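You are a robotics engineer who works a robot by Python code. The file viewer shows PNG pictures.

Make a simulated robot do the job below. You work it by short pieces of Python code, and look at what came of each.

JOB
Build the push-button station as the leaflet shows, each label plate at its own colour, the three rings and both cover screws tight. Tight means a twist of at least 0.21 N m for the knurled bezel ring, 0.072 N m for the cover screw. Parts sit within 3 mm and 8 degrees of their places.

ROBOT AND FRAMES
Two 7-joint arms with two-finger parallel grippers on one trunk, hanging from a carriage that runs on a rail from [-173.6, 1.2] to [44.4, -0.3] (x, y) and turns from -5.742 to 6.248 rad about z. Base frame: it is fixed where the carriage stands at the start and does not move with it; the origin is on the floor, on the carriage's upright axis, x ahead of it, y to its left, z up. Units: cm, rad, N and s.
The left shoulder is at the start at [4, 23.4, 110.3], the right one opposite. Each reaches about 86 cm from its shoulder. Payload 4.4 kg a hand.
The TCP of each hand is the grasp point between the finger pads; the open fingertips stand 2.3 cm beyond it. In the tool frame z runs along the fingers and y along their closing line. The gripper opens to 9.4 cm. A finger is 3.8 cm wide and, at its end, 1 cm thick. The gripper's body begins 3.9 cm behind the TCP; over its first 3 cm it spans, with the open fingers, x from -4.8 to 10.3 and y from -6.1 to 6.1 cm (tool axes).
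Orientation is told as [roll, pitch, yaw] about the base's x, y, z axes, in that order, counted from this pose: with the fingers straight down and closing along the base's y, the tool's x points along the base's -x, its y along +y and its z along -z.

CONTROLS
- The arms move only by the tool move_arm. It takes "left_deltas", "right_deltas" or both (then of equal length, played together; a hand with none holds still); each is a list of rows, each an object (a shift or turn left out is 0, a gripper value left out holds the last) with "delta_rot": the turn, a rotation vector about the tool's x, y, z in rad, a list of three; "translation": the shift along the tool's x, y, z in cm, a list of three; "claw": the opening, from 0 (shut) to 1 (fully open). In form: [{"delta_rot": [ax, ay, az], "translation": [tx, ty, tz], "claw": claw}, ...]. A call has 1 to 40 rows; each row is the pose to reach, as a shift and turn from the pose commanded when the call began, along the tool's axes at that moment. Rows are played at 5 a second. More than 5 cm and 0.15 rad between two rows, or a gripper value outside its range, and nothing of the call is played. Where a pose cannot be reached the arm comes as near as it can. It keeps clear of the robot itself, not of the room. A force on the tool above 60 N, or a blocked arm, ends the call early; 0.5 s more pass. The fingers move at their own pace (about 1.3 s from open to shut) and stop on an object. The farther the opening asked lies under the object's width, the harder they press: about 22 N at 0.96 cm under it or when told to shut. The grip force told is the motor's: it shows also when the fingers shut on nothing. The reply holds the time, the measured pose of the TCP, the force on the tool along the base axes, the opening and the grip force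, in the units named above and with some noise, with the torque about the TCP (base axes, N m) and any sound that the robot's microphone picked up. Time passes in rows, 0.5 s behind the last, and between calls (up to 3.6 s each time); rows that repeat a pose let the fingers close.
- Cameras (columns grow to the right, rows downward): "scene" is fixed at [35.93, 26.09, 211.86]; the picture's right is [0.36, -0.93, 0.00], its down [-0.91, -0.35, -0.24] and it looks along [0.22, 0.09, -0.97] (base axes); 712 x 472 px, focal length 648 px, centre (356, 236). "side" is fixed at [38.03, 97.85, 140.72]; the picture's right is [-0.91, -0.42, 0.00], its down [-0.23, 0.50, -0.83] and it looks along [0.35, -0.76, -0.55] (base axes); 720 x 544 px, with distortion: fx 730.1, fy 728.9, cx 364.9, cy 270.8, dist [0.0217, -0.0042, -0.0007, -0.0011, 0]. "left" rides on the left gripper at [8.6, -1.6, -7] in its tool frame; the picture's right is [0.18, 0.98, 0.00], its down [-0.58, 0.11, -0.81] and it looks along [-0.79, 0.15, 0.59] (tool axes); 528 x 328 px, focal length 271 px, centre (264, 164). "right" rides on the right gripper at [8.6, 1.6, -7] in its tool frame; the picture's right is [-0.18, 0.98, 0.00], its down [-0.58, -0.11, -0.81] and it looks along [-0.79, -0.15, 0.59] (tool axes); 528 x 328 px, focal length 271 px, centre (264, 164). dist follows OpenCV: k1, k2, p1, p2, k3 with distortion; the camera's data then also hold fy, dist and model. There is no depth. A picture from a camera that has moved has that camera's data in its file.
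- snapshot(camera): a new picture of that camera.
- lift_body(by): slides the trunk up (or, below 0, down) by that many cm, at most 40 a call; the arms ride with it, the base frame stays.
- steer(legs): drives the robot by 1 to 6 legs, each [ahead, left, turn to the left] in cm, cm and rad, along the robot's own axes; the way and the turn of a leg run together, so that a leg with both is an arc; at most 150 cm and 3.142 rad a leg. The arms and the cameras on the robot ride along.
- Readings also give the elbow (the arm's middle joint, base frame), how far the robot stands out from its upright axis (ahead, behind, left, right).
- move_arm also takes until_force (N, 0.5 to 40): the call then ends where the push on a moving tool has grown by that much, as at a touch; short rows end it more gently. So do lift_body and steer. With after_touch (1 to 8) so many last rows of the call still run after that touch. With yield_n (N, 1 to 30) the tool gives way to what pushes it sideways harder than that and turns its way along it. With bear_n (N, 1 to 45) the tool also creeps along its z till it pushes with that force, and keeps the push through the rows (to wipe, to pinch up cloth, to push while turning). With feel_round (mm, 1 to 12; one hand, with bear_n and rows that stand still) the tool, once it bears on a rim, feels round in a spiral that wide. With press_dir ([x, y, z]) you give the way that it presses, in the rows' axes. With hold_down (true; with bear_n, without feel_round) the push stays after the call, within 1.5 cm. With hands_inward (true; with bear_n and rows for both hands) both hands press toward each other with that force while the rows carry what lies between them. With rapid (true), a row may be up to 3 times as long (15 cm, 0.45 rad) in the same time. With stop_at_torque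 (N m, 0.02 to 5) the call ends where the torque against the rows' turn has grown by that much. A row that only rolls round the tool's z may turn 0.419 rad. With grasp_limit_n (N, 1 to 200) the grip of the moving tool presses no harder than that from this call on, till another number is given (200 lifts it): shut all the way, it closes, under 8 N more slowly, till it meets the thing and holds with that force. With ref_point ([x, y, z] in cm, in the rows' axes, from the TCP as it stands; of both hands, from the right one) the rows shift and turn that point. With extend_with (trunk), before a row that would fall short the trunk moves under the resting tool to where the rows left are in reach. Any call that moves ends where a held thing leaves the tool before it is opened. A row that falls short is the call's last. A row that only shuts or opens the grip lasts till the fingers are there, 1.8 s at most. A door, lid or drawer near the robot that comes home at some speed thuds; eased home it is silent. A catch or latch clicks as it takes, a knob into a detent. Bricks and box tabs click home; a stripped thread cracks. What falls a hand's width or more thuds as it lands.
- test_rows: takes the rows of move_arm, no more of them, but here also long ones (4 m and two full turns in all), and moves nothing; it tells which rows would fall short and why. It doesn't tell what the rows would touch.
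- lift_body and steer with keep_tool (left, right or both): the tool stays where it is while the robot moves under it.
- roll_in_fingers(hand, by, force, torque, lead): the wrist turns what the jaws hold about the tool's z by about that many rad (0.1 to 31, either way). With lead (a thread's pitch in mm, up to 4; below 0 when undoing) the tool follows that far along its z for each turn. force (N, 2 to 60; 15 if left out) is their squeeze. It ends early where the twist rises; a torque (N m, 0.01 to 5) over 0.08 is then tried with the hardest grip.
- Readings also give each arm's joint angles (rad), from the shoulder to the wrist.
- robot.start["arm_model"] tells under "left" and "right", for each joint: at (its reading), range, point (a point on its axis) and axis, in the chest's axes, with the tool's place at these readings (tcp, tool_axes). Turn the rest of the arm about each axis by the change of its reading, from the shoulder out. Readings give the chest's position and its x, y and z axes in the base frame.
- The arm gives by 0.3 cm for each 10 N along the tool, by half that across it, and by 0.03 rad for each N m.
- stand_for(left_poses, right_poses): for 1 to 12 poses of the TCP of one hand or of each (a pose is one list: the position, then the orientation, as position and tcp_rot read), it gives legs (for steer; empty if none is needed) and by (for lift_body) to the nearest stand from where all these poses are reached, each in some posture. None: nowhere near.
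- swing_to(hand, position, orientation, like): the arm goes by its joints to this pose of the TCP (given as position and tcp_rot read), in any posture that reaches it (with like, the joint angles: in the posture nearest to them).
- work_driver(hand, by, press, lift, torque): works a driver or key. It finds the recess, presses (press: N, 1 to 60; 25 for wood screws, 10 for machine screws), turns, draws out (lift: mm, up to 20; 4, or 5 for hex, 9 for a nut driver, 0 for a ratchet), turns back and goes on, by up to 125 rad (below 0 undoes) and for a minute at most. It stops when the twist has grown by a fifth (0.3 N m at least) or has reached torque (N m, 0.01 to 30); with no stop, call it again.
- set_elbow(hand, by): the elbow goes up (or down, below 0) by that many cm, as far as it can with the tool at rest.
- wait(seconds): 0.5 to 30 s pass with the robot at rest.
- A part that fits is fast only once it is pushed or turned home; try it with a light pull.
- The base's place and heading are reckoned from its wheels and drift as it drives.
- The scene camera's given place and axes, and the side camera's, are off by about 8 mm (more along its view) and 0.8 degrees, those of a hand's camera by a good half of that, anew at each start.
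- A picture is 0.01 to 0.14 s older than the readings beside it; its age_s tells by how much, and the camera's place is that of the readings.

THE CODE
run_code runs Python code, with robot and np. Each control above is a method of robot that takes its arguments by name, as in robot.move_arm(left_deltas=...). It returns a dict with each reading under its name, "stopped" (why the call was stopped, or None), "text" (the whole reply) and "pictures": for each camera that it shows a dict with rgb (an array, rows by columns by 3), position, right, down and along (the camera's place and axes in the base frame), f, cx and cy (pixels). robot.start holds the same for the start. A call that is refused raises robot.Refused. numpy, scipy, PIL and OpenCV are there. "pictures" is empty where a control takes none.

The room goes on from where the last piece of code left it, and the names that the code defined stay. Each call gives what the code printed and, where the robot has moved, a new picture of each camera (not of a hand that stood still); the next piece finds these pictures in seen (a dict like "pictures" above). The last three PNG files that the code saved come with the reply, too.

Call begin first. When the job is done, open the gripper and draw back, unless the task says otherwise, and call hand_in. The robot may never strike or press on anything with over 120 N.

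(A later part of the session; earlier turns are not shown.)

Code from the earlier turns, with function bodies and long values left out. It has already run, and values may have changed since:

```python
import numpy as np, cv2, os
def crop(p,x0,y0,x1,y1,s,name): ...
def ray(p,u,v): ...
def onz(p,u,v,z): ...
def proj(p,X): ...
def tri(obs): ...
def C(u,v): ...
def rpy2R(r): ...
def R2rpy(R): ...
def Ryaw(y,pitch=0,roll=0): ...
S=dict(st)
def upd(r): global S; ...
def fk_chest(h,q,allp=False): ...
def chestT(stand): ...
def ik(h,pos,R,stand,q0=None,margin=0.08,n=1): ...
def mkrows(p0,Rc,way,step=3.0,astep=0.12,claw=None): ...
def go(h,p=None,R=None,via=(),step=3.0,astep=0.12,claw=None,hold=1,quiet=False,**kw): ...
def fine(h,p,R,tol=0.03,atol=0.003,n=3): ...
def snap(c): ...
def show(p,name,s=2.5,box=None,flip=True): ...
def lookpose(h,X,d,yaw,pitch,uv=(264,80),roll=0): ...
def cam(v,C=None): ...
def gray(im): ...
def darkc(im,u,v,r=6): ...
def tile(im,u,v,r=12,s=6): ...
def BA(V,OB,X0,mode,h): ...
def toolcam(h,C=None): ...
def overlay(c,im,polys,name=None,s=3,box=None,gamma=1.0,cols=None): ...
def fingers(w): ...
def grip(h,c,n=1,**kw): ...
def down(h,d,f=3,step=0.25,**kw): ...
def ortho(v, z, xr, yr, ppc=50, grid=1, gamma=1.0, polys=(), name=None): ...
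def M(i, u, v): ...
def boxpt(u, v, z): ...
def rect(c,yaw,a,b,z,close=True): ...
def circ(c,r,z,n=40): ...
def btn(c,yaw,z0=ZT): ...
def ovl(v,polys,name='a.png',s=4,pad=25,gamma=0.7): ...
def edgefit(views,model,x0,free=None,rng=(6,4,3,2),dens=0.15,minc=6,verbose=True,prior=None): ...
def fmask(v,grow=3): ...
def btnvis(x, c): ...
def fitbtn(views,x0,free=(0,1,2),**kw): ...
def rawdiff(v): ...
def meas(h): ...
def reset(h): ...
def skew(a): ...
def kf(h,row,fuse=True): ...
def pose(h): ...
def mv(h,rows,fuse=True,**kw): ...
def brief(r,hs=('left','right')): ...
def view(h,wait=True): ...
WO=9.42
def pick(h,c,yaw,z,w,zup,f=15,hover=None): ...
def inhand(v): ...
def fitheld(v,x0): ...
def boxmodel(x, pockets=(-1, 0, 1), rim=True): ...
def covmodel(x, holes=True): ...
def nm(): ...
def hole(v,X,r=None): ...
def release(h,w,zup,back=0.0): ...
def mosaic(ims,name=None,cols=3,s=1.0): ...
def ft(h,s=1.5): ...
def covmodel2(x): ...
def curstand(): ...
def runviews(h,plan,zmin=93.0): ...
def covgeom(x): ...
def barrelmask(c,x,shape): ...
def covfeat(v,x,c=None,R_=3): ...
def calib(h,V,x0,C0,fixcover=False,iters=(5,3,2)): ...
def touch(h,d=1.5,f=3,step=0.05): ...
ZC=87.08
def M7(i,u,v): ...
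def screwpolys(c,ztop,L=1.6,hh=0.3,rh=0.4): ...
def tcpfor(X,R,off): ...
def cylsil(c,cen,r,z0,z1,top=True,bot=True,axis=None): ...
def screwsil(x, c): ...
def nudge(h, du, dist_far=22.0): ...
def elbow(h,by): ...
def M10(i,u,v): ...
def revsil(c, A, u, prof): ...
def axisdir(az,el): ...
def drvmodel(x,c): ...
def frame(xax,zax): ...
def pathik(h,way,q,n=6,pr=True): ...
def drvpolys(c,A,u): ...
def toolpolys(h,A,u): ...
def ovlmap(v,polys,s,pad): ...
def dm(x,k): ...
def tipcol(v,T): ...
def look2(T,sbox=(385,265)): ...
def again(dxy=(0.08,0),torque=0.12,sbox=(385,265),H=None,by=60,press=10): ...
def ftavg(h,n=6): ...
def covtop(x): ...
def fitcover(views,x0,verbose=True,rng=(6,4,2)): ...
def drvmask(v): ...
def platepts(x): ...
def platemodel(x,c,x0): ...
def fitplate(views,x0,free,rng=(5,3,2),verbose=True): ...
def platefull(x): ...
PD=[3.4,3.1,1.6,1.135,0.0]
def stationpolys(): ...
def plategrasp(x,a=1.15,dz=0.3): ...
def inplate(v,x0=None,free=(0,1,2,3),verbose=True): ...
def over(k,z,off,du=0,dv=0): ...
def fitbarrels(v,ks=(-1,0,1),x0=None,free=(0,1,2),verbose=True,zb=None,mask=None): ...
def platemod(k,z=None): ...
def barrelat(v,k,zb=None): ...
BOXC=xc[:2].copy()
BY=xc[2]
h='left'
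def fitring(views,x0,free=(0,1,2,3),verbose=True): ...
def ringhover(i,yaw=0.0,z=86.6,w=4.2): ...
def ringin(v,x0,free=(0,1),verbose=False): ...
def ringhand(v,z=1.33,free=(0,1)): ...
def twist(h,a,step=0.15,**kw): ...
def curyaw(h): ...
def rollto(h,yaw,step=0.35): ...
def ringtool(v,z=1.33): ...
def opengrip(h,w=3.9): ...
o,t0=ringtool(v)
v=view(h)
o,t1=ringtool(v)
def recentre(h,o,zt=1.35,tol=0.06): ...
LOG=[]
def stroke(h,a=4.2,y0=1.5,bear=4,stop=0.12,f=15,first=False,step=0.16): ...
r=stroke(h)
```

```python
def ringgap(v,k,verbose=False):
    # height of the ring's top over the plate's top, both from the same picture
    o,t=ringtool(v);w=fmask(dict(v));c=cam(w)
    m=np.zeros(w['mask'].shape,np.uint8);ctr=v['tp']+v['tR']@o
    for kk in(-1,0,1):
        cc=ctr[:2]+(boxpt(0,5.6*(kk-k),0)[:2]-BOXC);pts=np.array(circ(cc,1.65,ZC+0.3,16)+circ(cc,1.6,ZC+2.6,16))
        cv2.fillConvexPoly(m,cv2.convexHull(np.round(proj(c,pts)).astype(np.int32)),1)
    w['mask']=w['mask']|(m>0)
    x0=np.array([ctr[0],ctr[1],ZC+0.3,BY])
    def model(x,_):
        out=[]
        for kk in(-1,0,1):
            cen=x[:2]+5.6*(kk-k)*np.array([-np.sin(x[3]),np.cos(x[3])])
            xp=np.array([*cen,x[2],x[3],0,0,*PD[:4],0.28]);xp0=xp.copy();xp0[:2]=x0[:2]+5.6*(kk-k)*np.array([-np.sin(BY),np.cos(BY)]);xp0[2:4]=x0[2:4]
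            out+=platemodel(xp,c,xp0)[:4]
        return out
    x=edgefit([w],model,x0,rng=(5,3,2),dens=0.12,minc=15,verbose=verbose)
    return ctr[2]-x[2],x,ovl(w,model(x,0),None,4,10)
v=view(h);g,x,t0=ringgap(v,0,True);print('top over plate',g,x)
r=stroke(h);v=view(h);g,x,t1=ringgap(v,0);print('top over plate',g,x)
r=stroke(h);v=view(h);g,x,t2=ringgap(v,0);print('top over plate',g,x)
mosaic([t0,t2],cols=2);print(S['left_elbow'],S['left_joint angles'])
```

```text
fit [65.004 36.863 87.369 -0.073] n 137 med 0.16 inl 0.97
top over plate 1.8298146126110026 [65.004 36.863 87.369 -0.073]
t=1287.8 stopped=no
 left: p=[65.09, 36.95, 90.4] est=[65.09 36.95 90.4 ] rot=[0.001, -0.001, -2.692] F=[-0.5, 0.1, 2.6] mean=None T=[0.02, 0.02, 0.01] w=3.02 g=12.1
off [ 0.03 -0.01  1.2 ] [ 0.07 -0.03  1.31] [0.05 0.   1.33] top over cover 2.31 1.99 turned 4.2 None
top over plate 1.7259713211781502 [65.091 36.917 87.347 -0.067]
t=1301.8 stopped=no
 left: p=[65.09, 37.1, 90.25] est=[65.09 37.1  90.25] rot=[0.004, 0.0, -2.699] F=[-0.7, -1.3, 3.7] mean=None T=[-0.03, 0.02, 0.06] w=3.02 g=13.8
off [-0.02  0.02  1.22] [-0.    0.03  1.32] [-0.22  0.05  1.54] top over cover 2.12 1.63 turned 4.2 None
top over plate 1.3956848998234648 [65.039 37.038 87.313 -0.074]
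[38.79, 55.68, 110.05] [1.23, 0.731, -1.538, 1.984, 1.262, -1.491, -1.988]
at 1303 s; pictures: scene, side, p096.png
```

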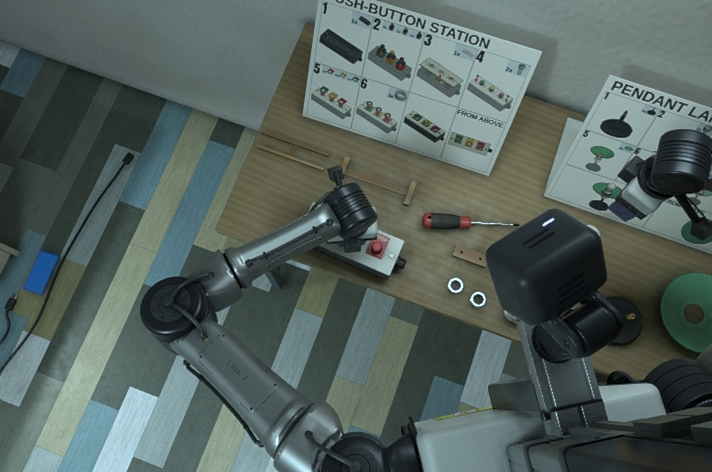

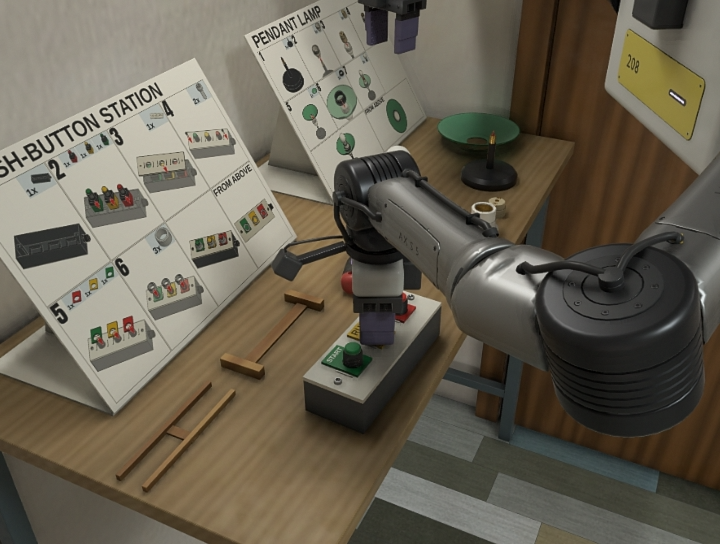

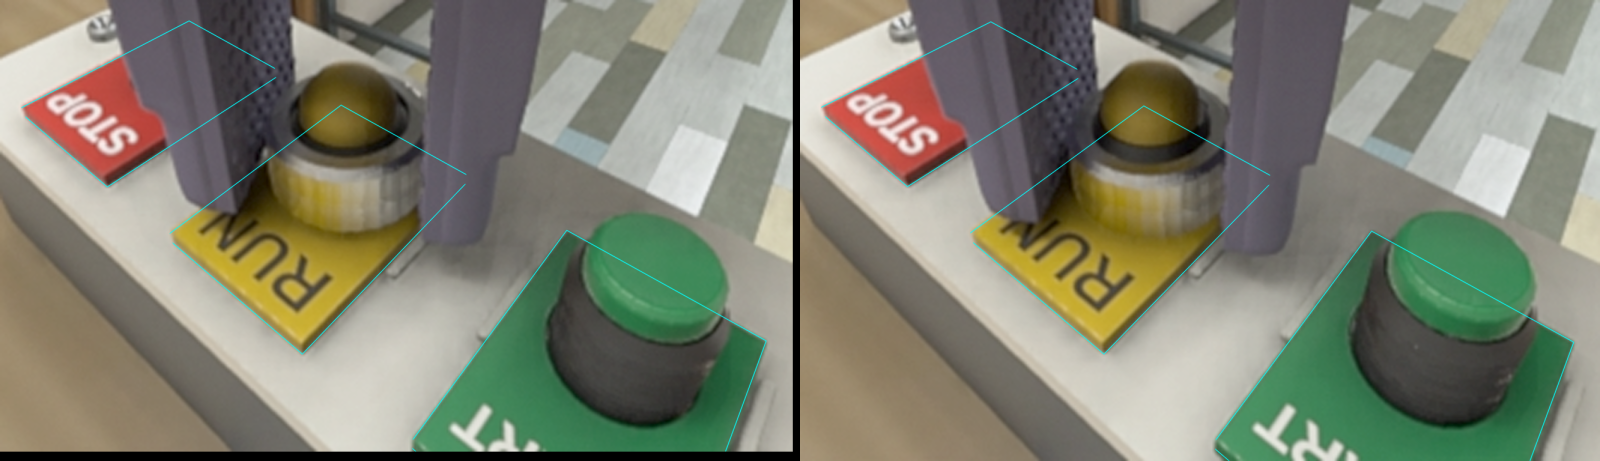

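```python
def station(v,k,verbose=False):
    # barrel k's centre and the plates' top height from the plates' edges, then the ring's top from its near inner arc
    w=fmask(dict(v));c=cam(w);ctr=v['tp']+v['tR']@np.array([0,0,1.33])
    m=np.zeros(w['mask'].shape,np.uint8)
    for kk in(-1,0,1):
        cc=ctr[:2]+(boxpt(0,5.6*(kk-k),0)[:2]-BOXC);pts=np.array(circ(cc,1.65,ZC+0.3,16)+circ(cc,1.6,ZC+2.6,16))
        cv2.fillConvexPoly(m,cv2.convexHull(np.round(proj(c,pts)).astype(np.int32)),1)
    w['mask']=w['mask']|(m>0)
    x0=np.array([ctr[0],ctr[1],ZC+0.28,BY])
    def model(x,_):
        out=[]
        for kk in(-1,0,1):
            cen=x[:2]+5.6*(kk-k)*np.array([-np.sin(x[3]),np.cos(x[3])])
            xp=np.array([*cen,x[2],x[3],0,0,*PD[:4],0.28]);xp0=xp.copy();xp0[:2]=x0[:2]+5.6*(kk-k)*np.array([-np.sin(BY),np.cos(BY)]);xp0[2:4]=x0[2:4]
            out+=platemodel(xp,c,xp0)[:4]
        return out
    x=edgefit([w],model,x0,rng=(5,3,2),dens=0.12,minc=15,verbose=verbose)
    d=c['position'][:2]-x[:2];a=np.arctan2(d[1],d[0]);w2=dict(v);w2['mask']=None
    def m2(z,_): return [[[x[0]+1.117*np.cos(t),x[1]+1.117*np.sin(t),z[0]] for t in np.linspace(a-1.0,a+1.0,16)]]
    z=edgefit([w2],m2,[v['tp'][2]-1.33],rng=(3,2),dens=0.1,minc=15,verbose=False)
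    return x,z[0]-x[2],ovl(w,model(x,0)+m2(z,0),None,4,10)
def stroke(h,k,gap,a=4.2,y0=1.5,bear=4,stop=0.12,f=15,step=0.16,turn=True):
    global BY,BOXC
    opengrip(h);reset(h);rollto(h,y0)
    v=view(h);x,g,t=station(v,k);p,Rc=pose(h)
    o=Rc.T@(np.array([x[0],x[1],x[2]+max(gap,0)+1.37])-p)
    if np.abs(o[:2]).max()>0.3 or not 0.9<o[2]<1.7: print('odd',o);mosaic([t],cols=1);return None
    recentre(h,o)
    v=view(h);x,g0,t=station(v,k);p,Rc=pose(h);o2=Rc.T@(np.array([x[0],x[1],x[2]+max(gap,0)+1.37])-p);by0=x[3]
    mv(h,[{'claw':0}]*2,grasp_limit_n=f)
    if not turn:
        print('off',o.round(2),o2.round(2),'top over plate',round(g0,2));return t
    ya=curyaw(h)
    r=twist(h,a,step=step,bear_n=bear,stop_at_torque=stop)
    reset(h);yb=curyaw(h)
    v=view(h);x,g1,t1=station(v,k)
    print('off',o.round(2),o2.round(2),'top over plate',round(g0,2),round(g1,2),'turned',round(ya-yb,2),'box',x.round(3),round(by0,3),r['stopped'])
    return dict(r=r,t=[t,t1],a=ya-yb,g=g1,x=x)
v=view(h);x,g,t=station(v,0,True);print(g)
s=stroke(h,0,0.24)
mosaic([t]+s['t'],cols=2)
```

```text
fit [65.029 37.025 87.291 -0.073] n 137 med 0.16 inl 0.98
1.5572647118013236
t=1316.3 stopped=no
 left: p=[64.97, 37.16, 90.2] est=[64.97 37.16 90.2 ] rot=[-0.002, -0.003, -2.7] F=[-0.5, -0.6, 3.7] mean=None T=[-0.04, 0.01, 0.08] w=3.05 g=12.5
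off [-0.09  0.02  1.23] [-0.02  0.01  1.41] top over plate 1.54 1.48 turned 4.2 box [65.083 37.158 87.387 -0.089] -0.074 None
at 1317 s; pictures: scene, side, p097.png
```

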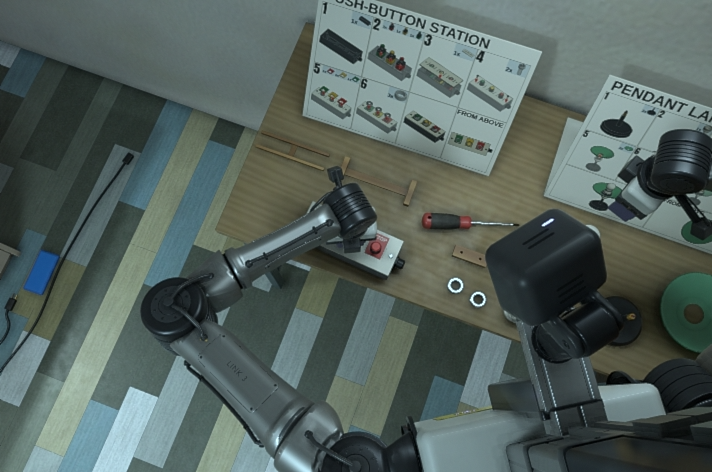

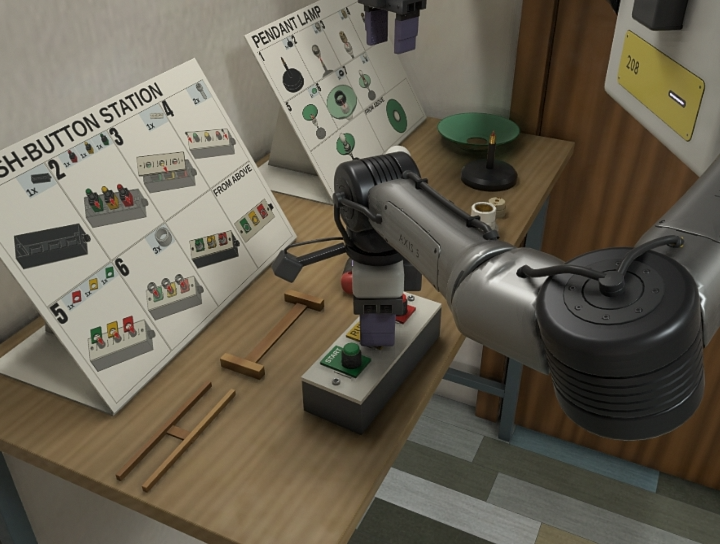

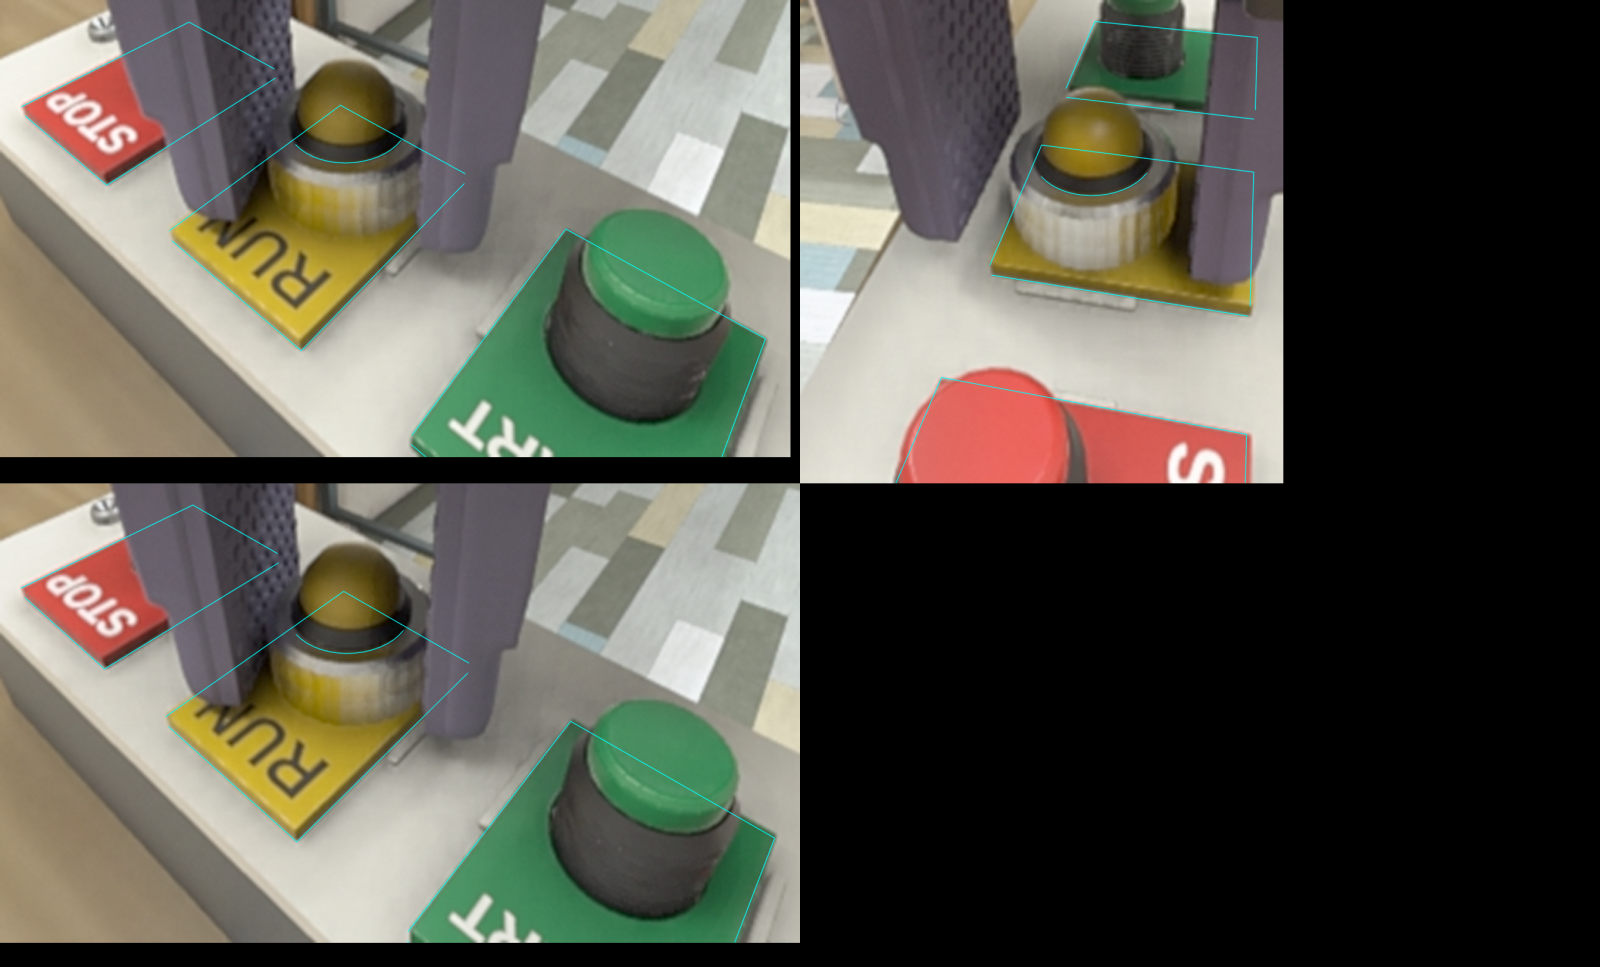

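```python
BY=s['x'][3];BOXC=s['x'][:2].copy()
print(ftavg(h,10))
print(S['left_joint angles'],S['left_elbow'],S['right_joint angles'])
```

```text
(array([-0.363, -0.965,  3.742]), array([-0.014, -0.017,  0.02 ]))
[1.223, 0.731, -1.529, 1.986, 1.26, -1.503, -1.993] [38.67, 55.89, 109.57] [2.206, 1.192, -2.11, 2.311, 1.775, -1.464, 0.396]
at 1322 s; pictures: scene, side
```

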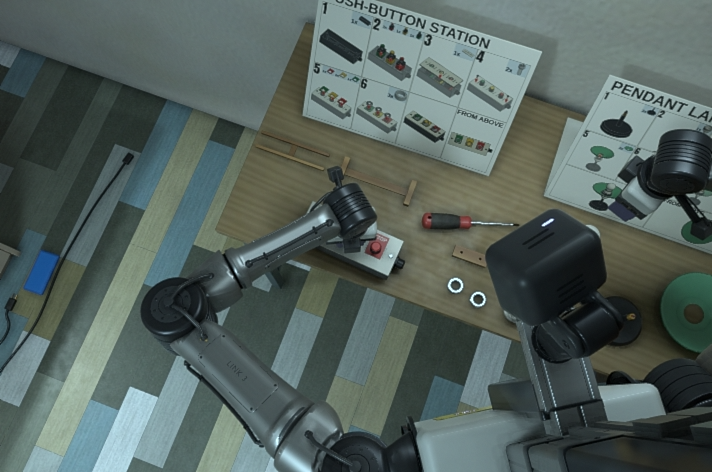

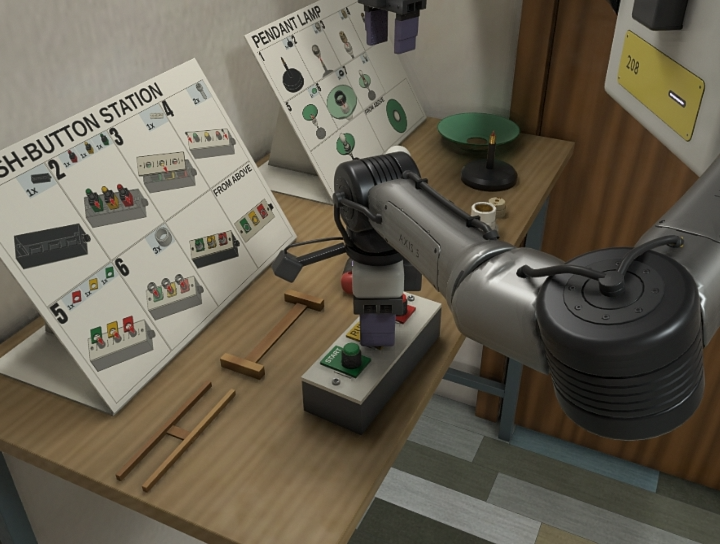

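```python
s=stroke(h,0,0.12,bear=7,stop=0.10,step=0.115)
BY=s['x'][3];BOXC=s['x'][:2].copy()
print(ftavg(h,6))
mosaic(s['t'],cols=2)
```

```text
t=1333.8 stopped=stopped in row 8 (left hand): the torque grew by the amount asked; the
 left: p=[65.13, 37.27, 89.74] est=[65.13 37.27 89.74] rot=[-0.001, -0.001, 0.729] F=[0.6, 0.7, -0.5] mean=None T=[0.03, -0.03, -0.02] w=3.01 g=12.3
  * stopped in row 8 (left hand): the torque grew by the amount asked; the commanded pose is now the measured one
off [-0.17 -0.02  1.24] [ 0.02 -0.02  1.3 ] top over plate 1.46 1.09 turned 0.77 box [65.069 37.215 87.406 -0.088] -0.087 stopped in row 8 (left hand): the torque grew by the amount asked; the commanded pose is now the measured one
(array([-0.048, -0.385,  0.193]), array([ 0.03 , -0.022, -0.018]))
at 1337 s; pictures: scene, left, side, p098.png
```

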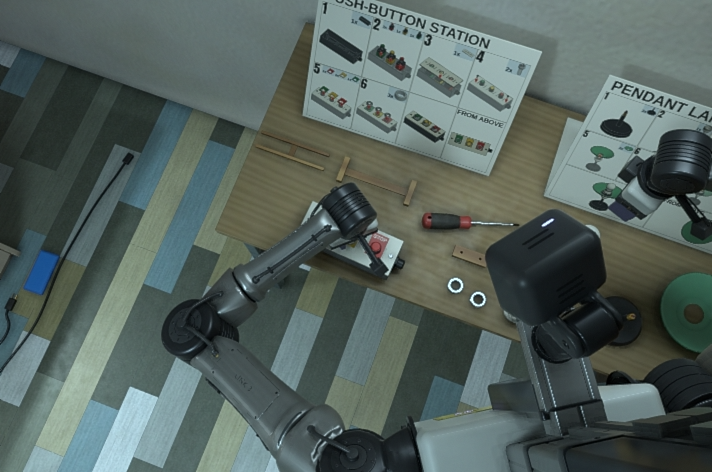

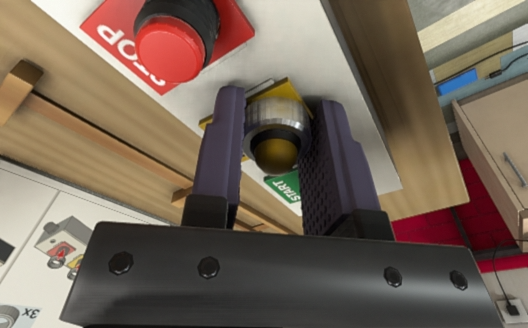

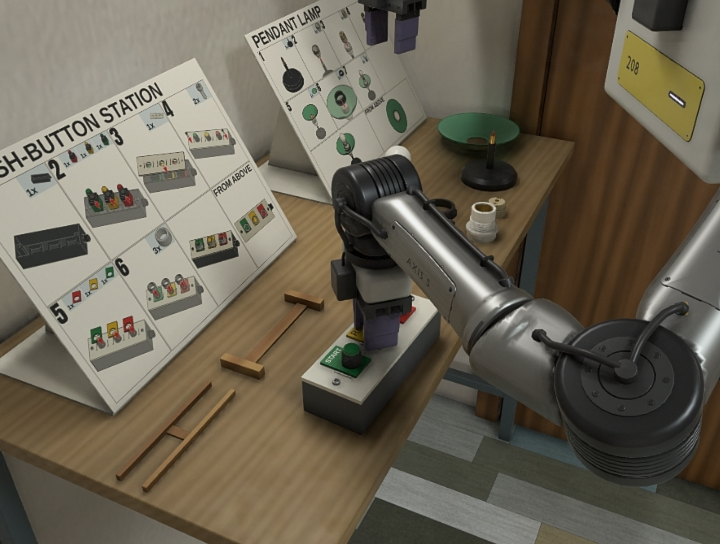

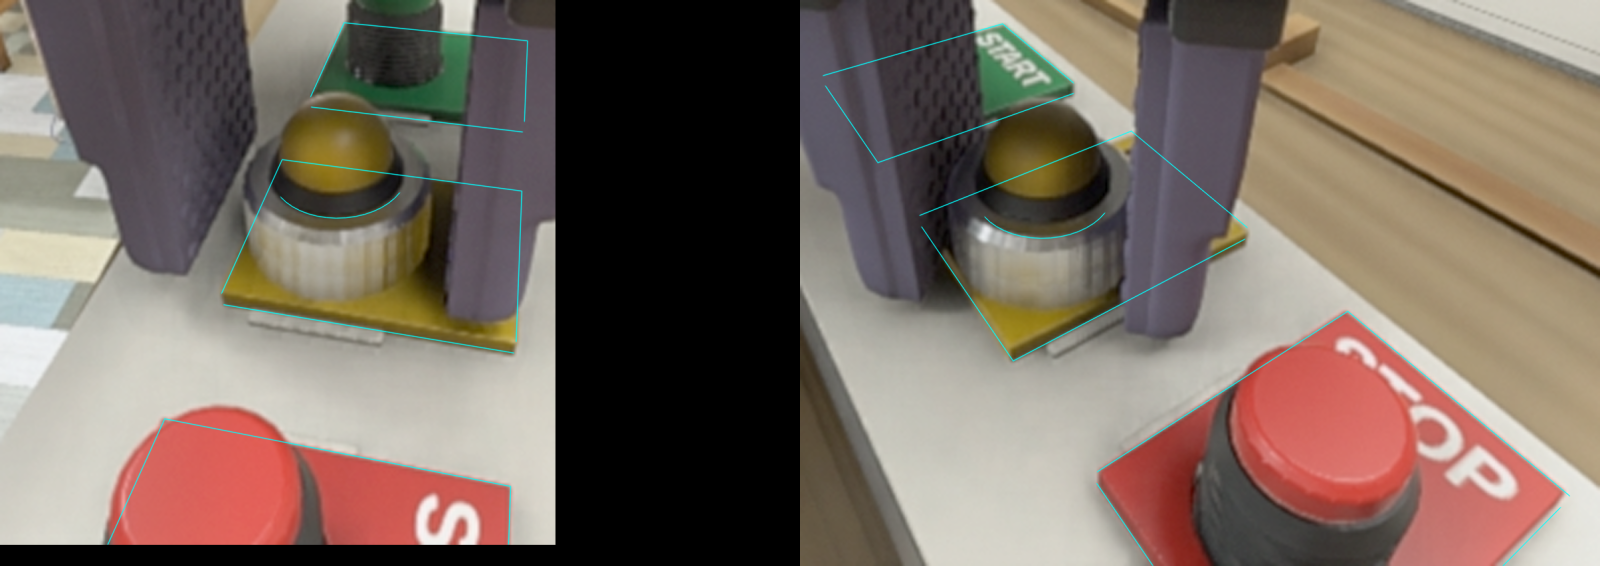

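```python
opengrip(h);reset(h)
p,Rc=pose(h);go(h,p+[0,0,0.55],Rc,step=0.3)
print(S['left_elbow'])
p,Rc=pose(h);go(h,p+[0,0,3.2],Rc,step=1.0,quiet=True)
elbow(h,10);reset(h);print(S['left_elbow'],S['left_joint angles'])
go(h,[*BOXC,93.3],Ryaw(BY),quiet=True,astep=0.15)
go(h,[*BOXC,90.6],Ryaw(BY),step=0.6,until_force=3)
v=view(h);x,g,t=station(v,0,True);print(g)
t2=ovl(v,[[[*x[:2],ZC-0.5]],[[*x[:2],ZC+2.6]]],None,9,42)
mosaic([t,t2],cols=2)
```

```text
t=1339.0 stopped=no
 left: p=[65.13, 37.19, 90.32] est=[65.13 37.23 90.31] rot=[-0.002, -0.001, 0.734] F=[0.5, 0.0, 0.1] mean=None T=[0.03, 0.02, -0.02] w=3.9 g=0.0
[37.44, 53.45, 102.75]
None [39.26, 56.8, 113.62] [1.37, 0.744, -1.614, 2.018, 1.361, -1.473, 1.468] [-0.042  0.006 -0.03 ]
[39.26, 56.8, 113.62] [1.37, 0.744, -1.614, 2.018, 1.361, -1.473, 1.468]
t=1344.7 stopped=no
 left: p=[65.1, 37.26, 90.68] est=[65.09 37.24 90.64] rot=[-0.001, 0.001, -0.082] F=[0.5, 0.5, -0.7] mean=None T=[-0.01, 0.01, -0.04] w=3.9 g=0.0
fit [65.083 37.218 87.414 -0.095] n 118 med 0.17 inl 0.88
1.9640614646052654
at 1345 s; pictures: scene, left, side, p099.png
```

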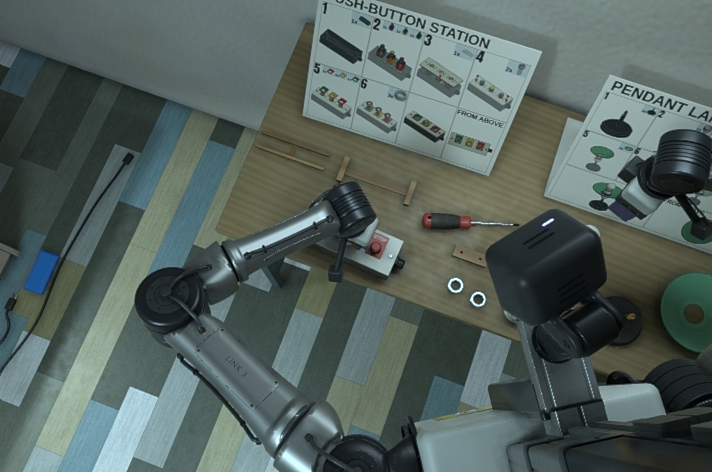

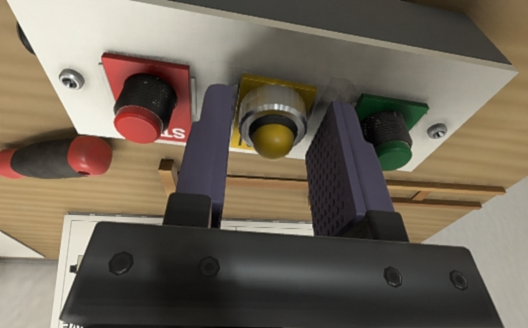

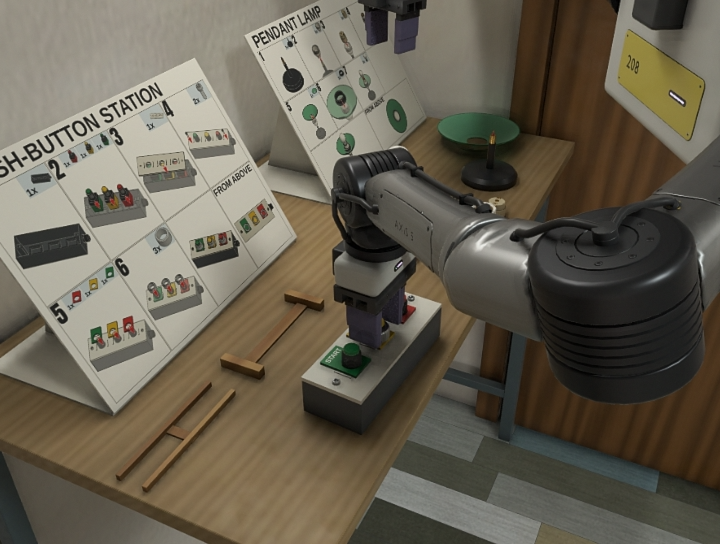

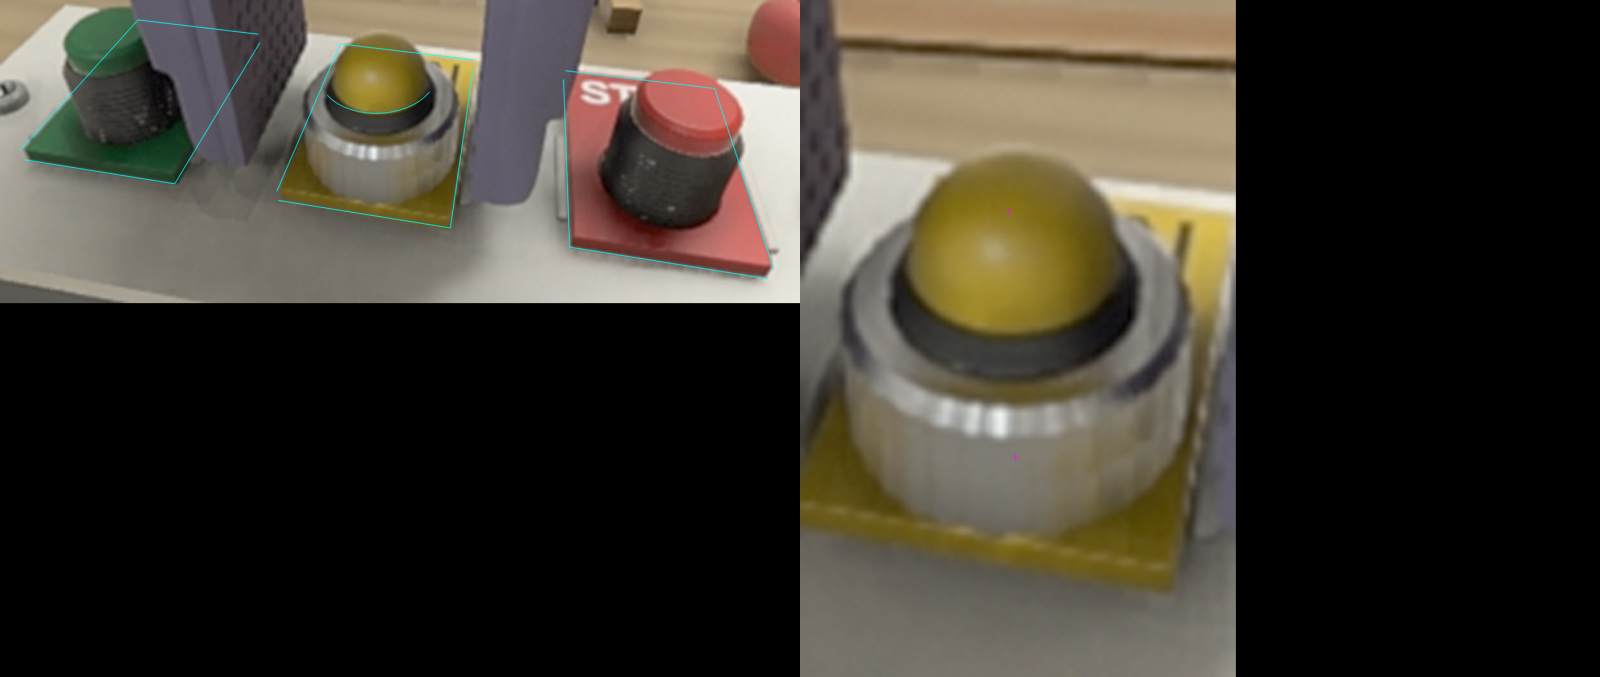

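```python
BY=-0.09;BOXC=x[:2].copy()
p,Rc=pose(h)
go(h,[x[0],x[1],90.27],Rc,step=0.3,quiet=True)
r=mv(h,[{'claw':0}]*3,grasp_limit_n=200);brief(r,(h,))
def ringv(v,x):
    # image row of the ring's top near edge, as height in the tool frame
    w=inhand(v);w['mask']=None
    def m2(z,_): return [[[1.117*np.cos(t),1.117*np.sin(t),z[0]] for t in np.linspace(np.pi-0.9,np.pi+0.9,16)]]
    return -edgefit([w],m2,[-x],rng=(2.5,2),dens=0.1,minc=15,verbose=False)[0]
v=view(h);z_=ringv(v,1.38);print('ring top in tool',z_);ims=[ovl(inhand(v),[[[0,0,-0.5]],[[0,0,-2.8]]],None,7,42)]
for i in range(3):
    r=mv(h,[{'translation':[0,0,0.13]}]*3,fuse=False)
    F,T=ftavg(h,2);v=view(h);z_=ringv(v,z_);print(F,T,'ring top in tool',round(z_,3),S['left_position'])
ims.append(ovl(inhand(v),[[[0,0,-0.5]],[[0,0,-2.8]]],None,7,42))
mosaic(ims,cols=2)
```

```text
t=1347.2 stopped=no
 left: p=[65.1, 37.12, 90.21] est=[65.1  37.19 90.25] rot=[0.001, -0.005, -0.083] F=[-1.0, 0.6, -0.1] mean=[0.17, -0.13, 0.15] T=[-0.02, 0.0, -0.04] w=2.98 g=21.5
ring top in tool 1.4022629673731963
[-0.665 -0.65   2.6  ] [0.   0.   0.01] ring top in tool 1.403 [65.11, 37.12, 90.21]
[-1.495 -0.28   5.225] [0.    0.015 0.   ] ring top in tool 1.402 [65.11, 37.12, 90.21]
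[-1.885 -0.675  7.385] [-0.005  0.04   0.01 ] ring top in tool 1.404 [65.12, 37.12, 90.21]
at 1354 s; pictures: scene, left, side, p100.png
```

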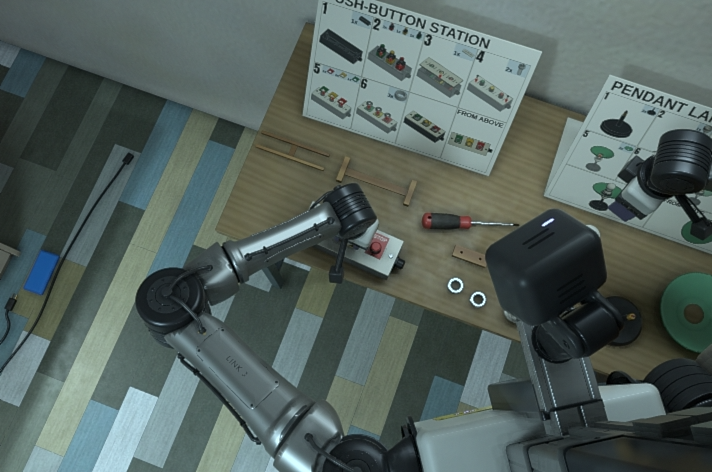

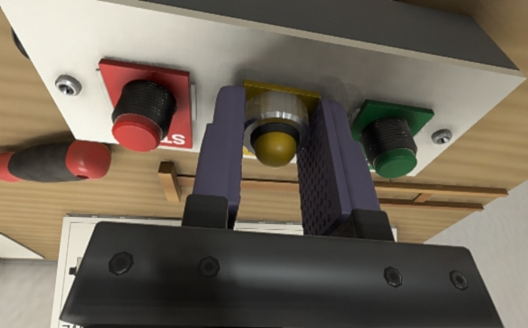

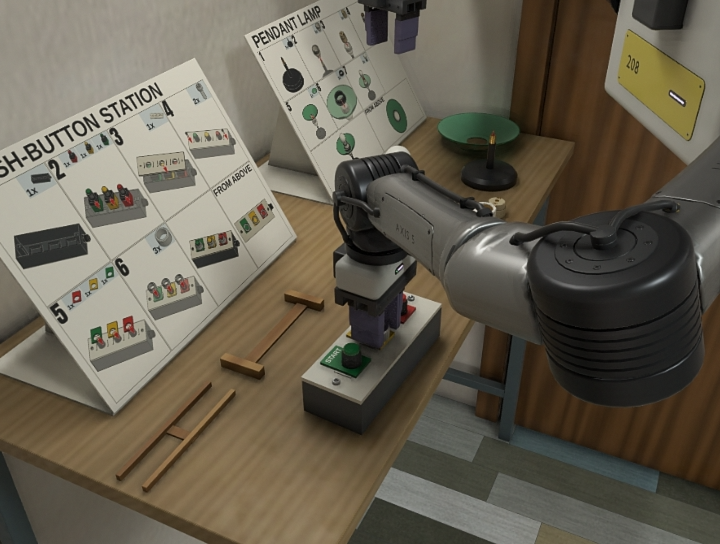

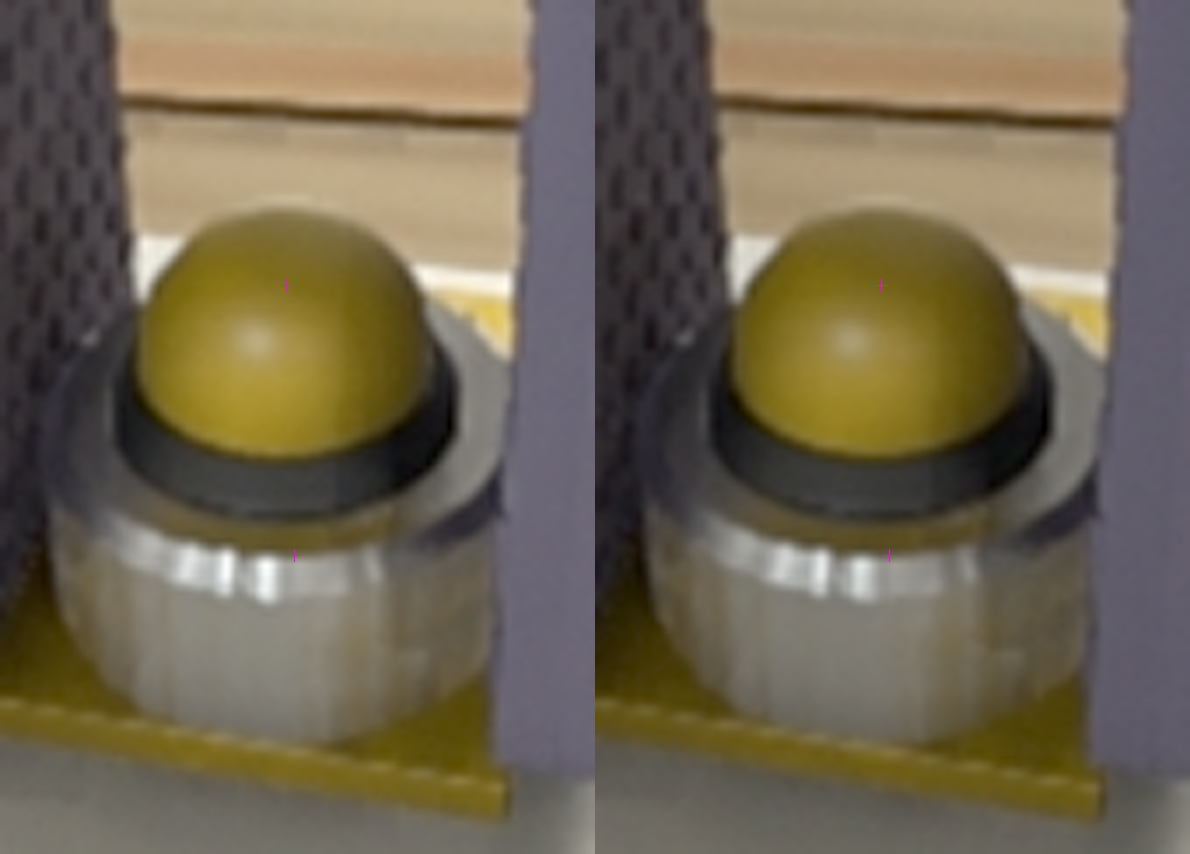

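```python
for a in (0.15,0.6,0.8,0.9):
    ya=curyaw(h)
    r=twist(h,a,step=0.06,stop_at_torque=0.10)
    F,T=ftavg(h,4);v=view(h);z_=ringv(v,z_);print('turned',round(ya-curyaw(h),3),F,T,'ring top in tool',round(z_,3))
    if r['stopped'] or T[2]>0.07 or z_<1.25: break
x,g,t=station(v,0,True)
mosaic([t,ovl(inhand(v),[[[0,0,-0.5]],[[0,0,-2.8]]],None,7,42)],cols=2)
```

```text
t=1356.0 stopped=no
 left: p=[65.12, 37.13, 90.2] est=[65.1  37.19 89.86] rot=[0.001, -0.005, -0.229] F=[-1.9, -0.9, 7.3] mean=None T=[-0.03, 0.03, 0.09] w=2.98 g=22.3
turned 0.15 [-1.732 -1.007  6.965] [-0.02   0.043  0.057] ring top in tool 1.404
t=1359.7 stopped=stopped in row 3 (left hand): the torque grew by the amount asked; the
 left: p=[65.11, 37.13, 90.2] est=[65.11 37.13 90.2 ] rot=[-0.001, -0.006, -0.352] F=[-1.0, -0.6, 0.3] mean=None T=[0.01, 0.02, -0.05] w=2.98 g=21.4
  * stopped in row 3 (left hand): the torque grew by the amount asked; the commanded pose is now the measured one
turned 0.114 [-0.17  -0.273  0.008] [0.018 0.02  0.003] ring top in tool 1.397
fit [65.127 37.146 87.379 -0.089] n 110 med 0.06 inl 0.97
at 1362 s; pictures: scene, left, side, p101.png
```

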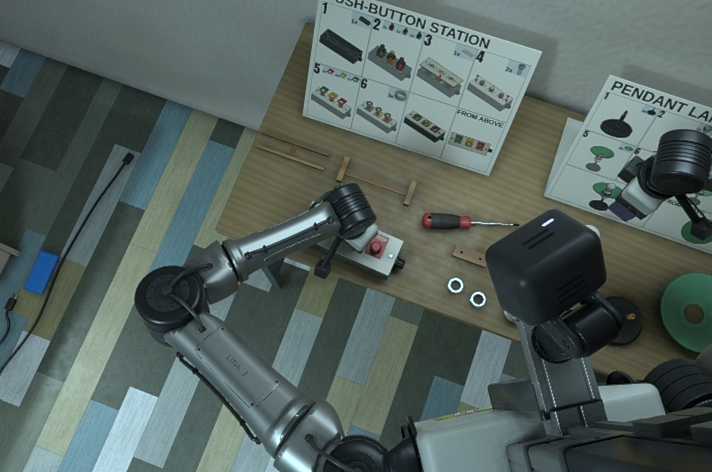

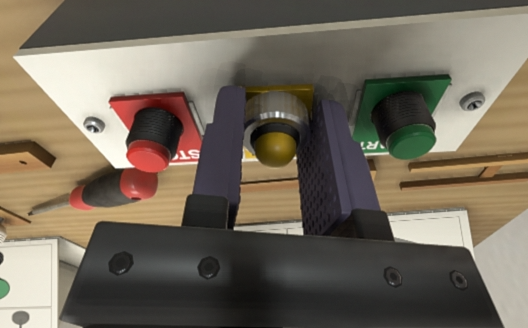

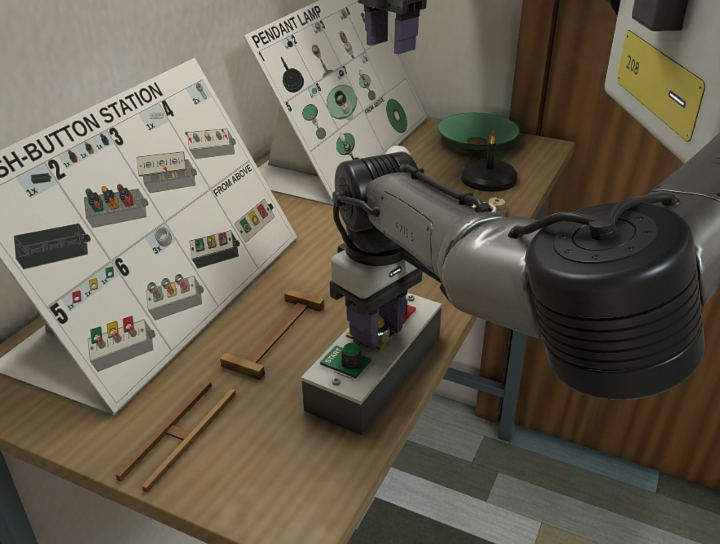

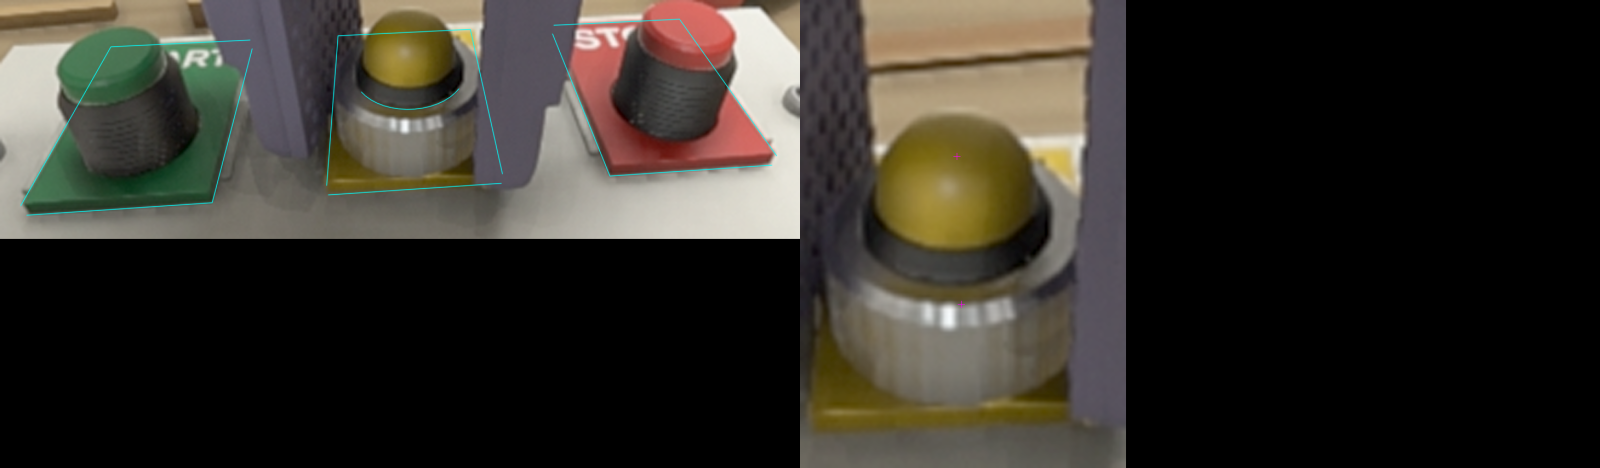

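```python
def tighten(h,target=0.30,da=0.03,nmax=12,push=0.42,n=5):
    global z_
    if push: mv(h,[{'translation':[0,0,push/2]}]+[{'translation':[0,0,push]}]*2,fuse=False)
    F,T=ftavg(h,4);print('start',F,T)
    out=[]
    for i in range(nmax):
        r=mv(h,[{'delta_rot':[0,0,da]}]*2,fuse=False)
        F,T=ftavg(h,n);v=view(h,wait=False);z_=ringv(v,z_)
        print(i,'yaw',S[h+'_tcp_rot'][2],'F',F.round(1),'Tz',T[2].round(3),'ring z',round(z_,2),'z',S[h+'_position'][2],r['stopped'],[l for l in r['text'].split('\n') if 'sound' in l or 'hear' in l])
        out.append(T[2])
        if T[2]>=target or z_<1.15 or F[2]<2: break
    return out,v
out,v=tighten(h,0.30,nmax=8)
x,g,t=station(v,0,True)
mosaic([t,ovl(inhand(v),[[[0,0,-0.5]],[[0,0,-2.8]]],None,7,42)],cols=2)
```

```text
start [-2.515 -1.03   9.715] [-0.025  0.057  0.025]
0 yaw -0.372 F [-2.8 -1.2  9.6] Tz 0.07 ring z 1.39 z 90.2 None []
1 yaw -0.409 F [-2.7 -1.   9.6] Tz 0.076 ring z 1.38 z 90.2 None []
2 yaw -0.436 F [-2.9 -1.3  9.5] Tz 0.082 ring z 1.37 z 90.2 None []
3 yaw -0.466 F [-2.8 -0.9  9.5] Tz 0.078 ring z 1.39 z 90.2 None []
4 yaw -0.5 F [-2.5 -0.9  9.2] Tz 0.09 ring z 1.37 z 90.19 None []
5 yaw -0.525 F [-2.9 -0.9  9.1] Tz 0.096 ring z 1.39 z 90.19 None []
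6 yaw -0.557 F [-0.8 -0.3  8.4] Tz 0.084 ring z 1.37 z 90.18 None []
7 yaw -0.589 F [-2.9 -1.   9. ] Tz 0.094 ring z 1.36 z 90.18 None []
fit [65.372 37.093 86.98  -0.092] n 93 med 0.34 inl 0.8
at 1390 s; pictures: scene, left, side, p102.png
```

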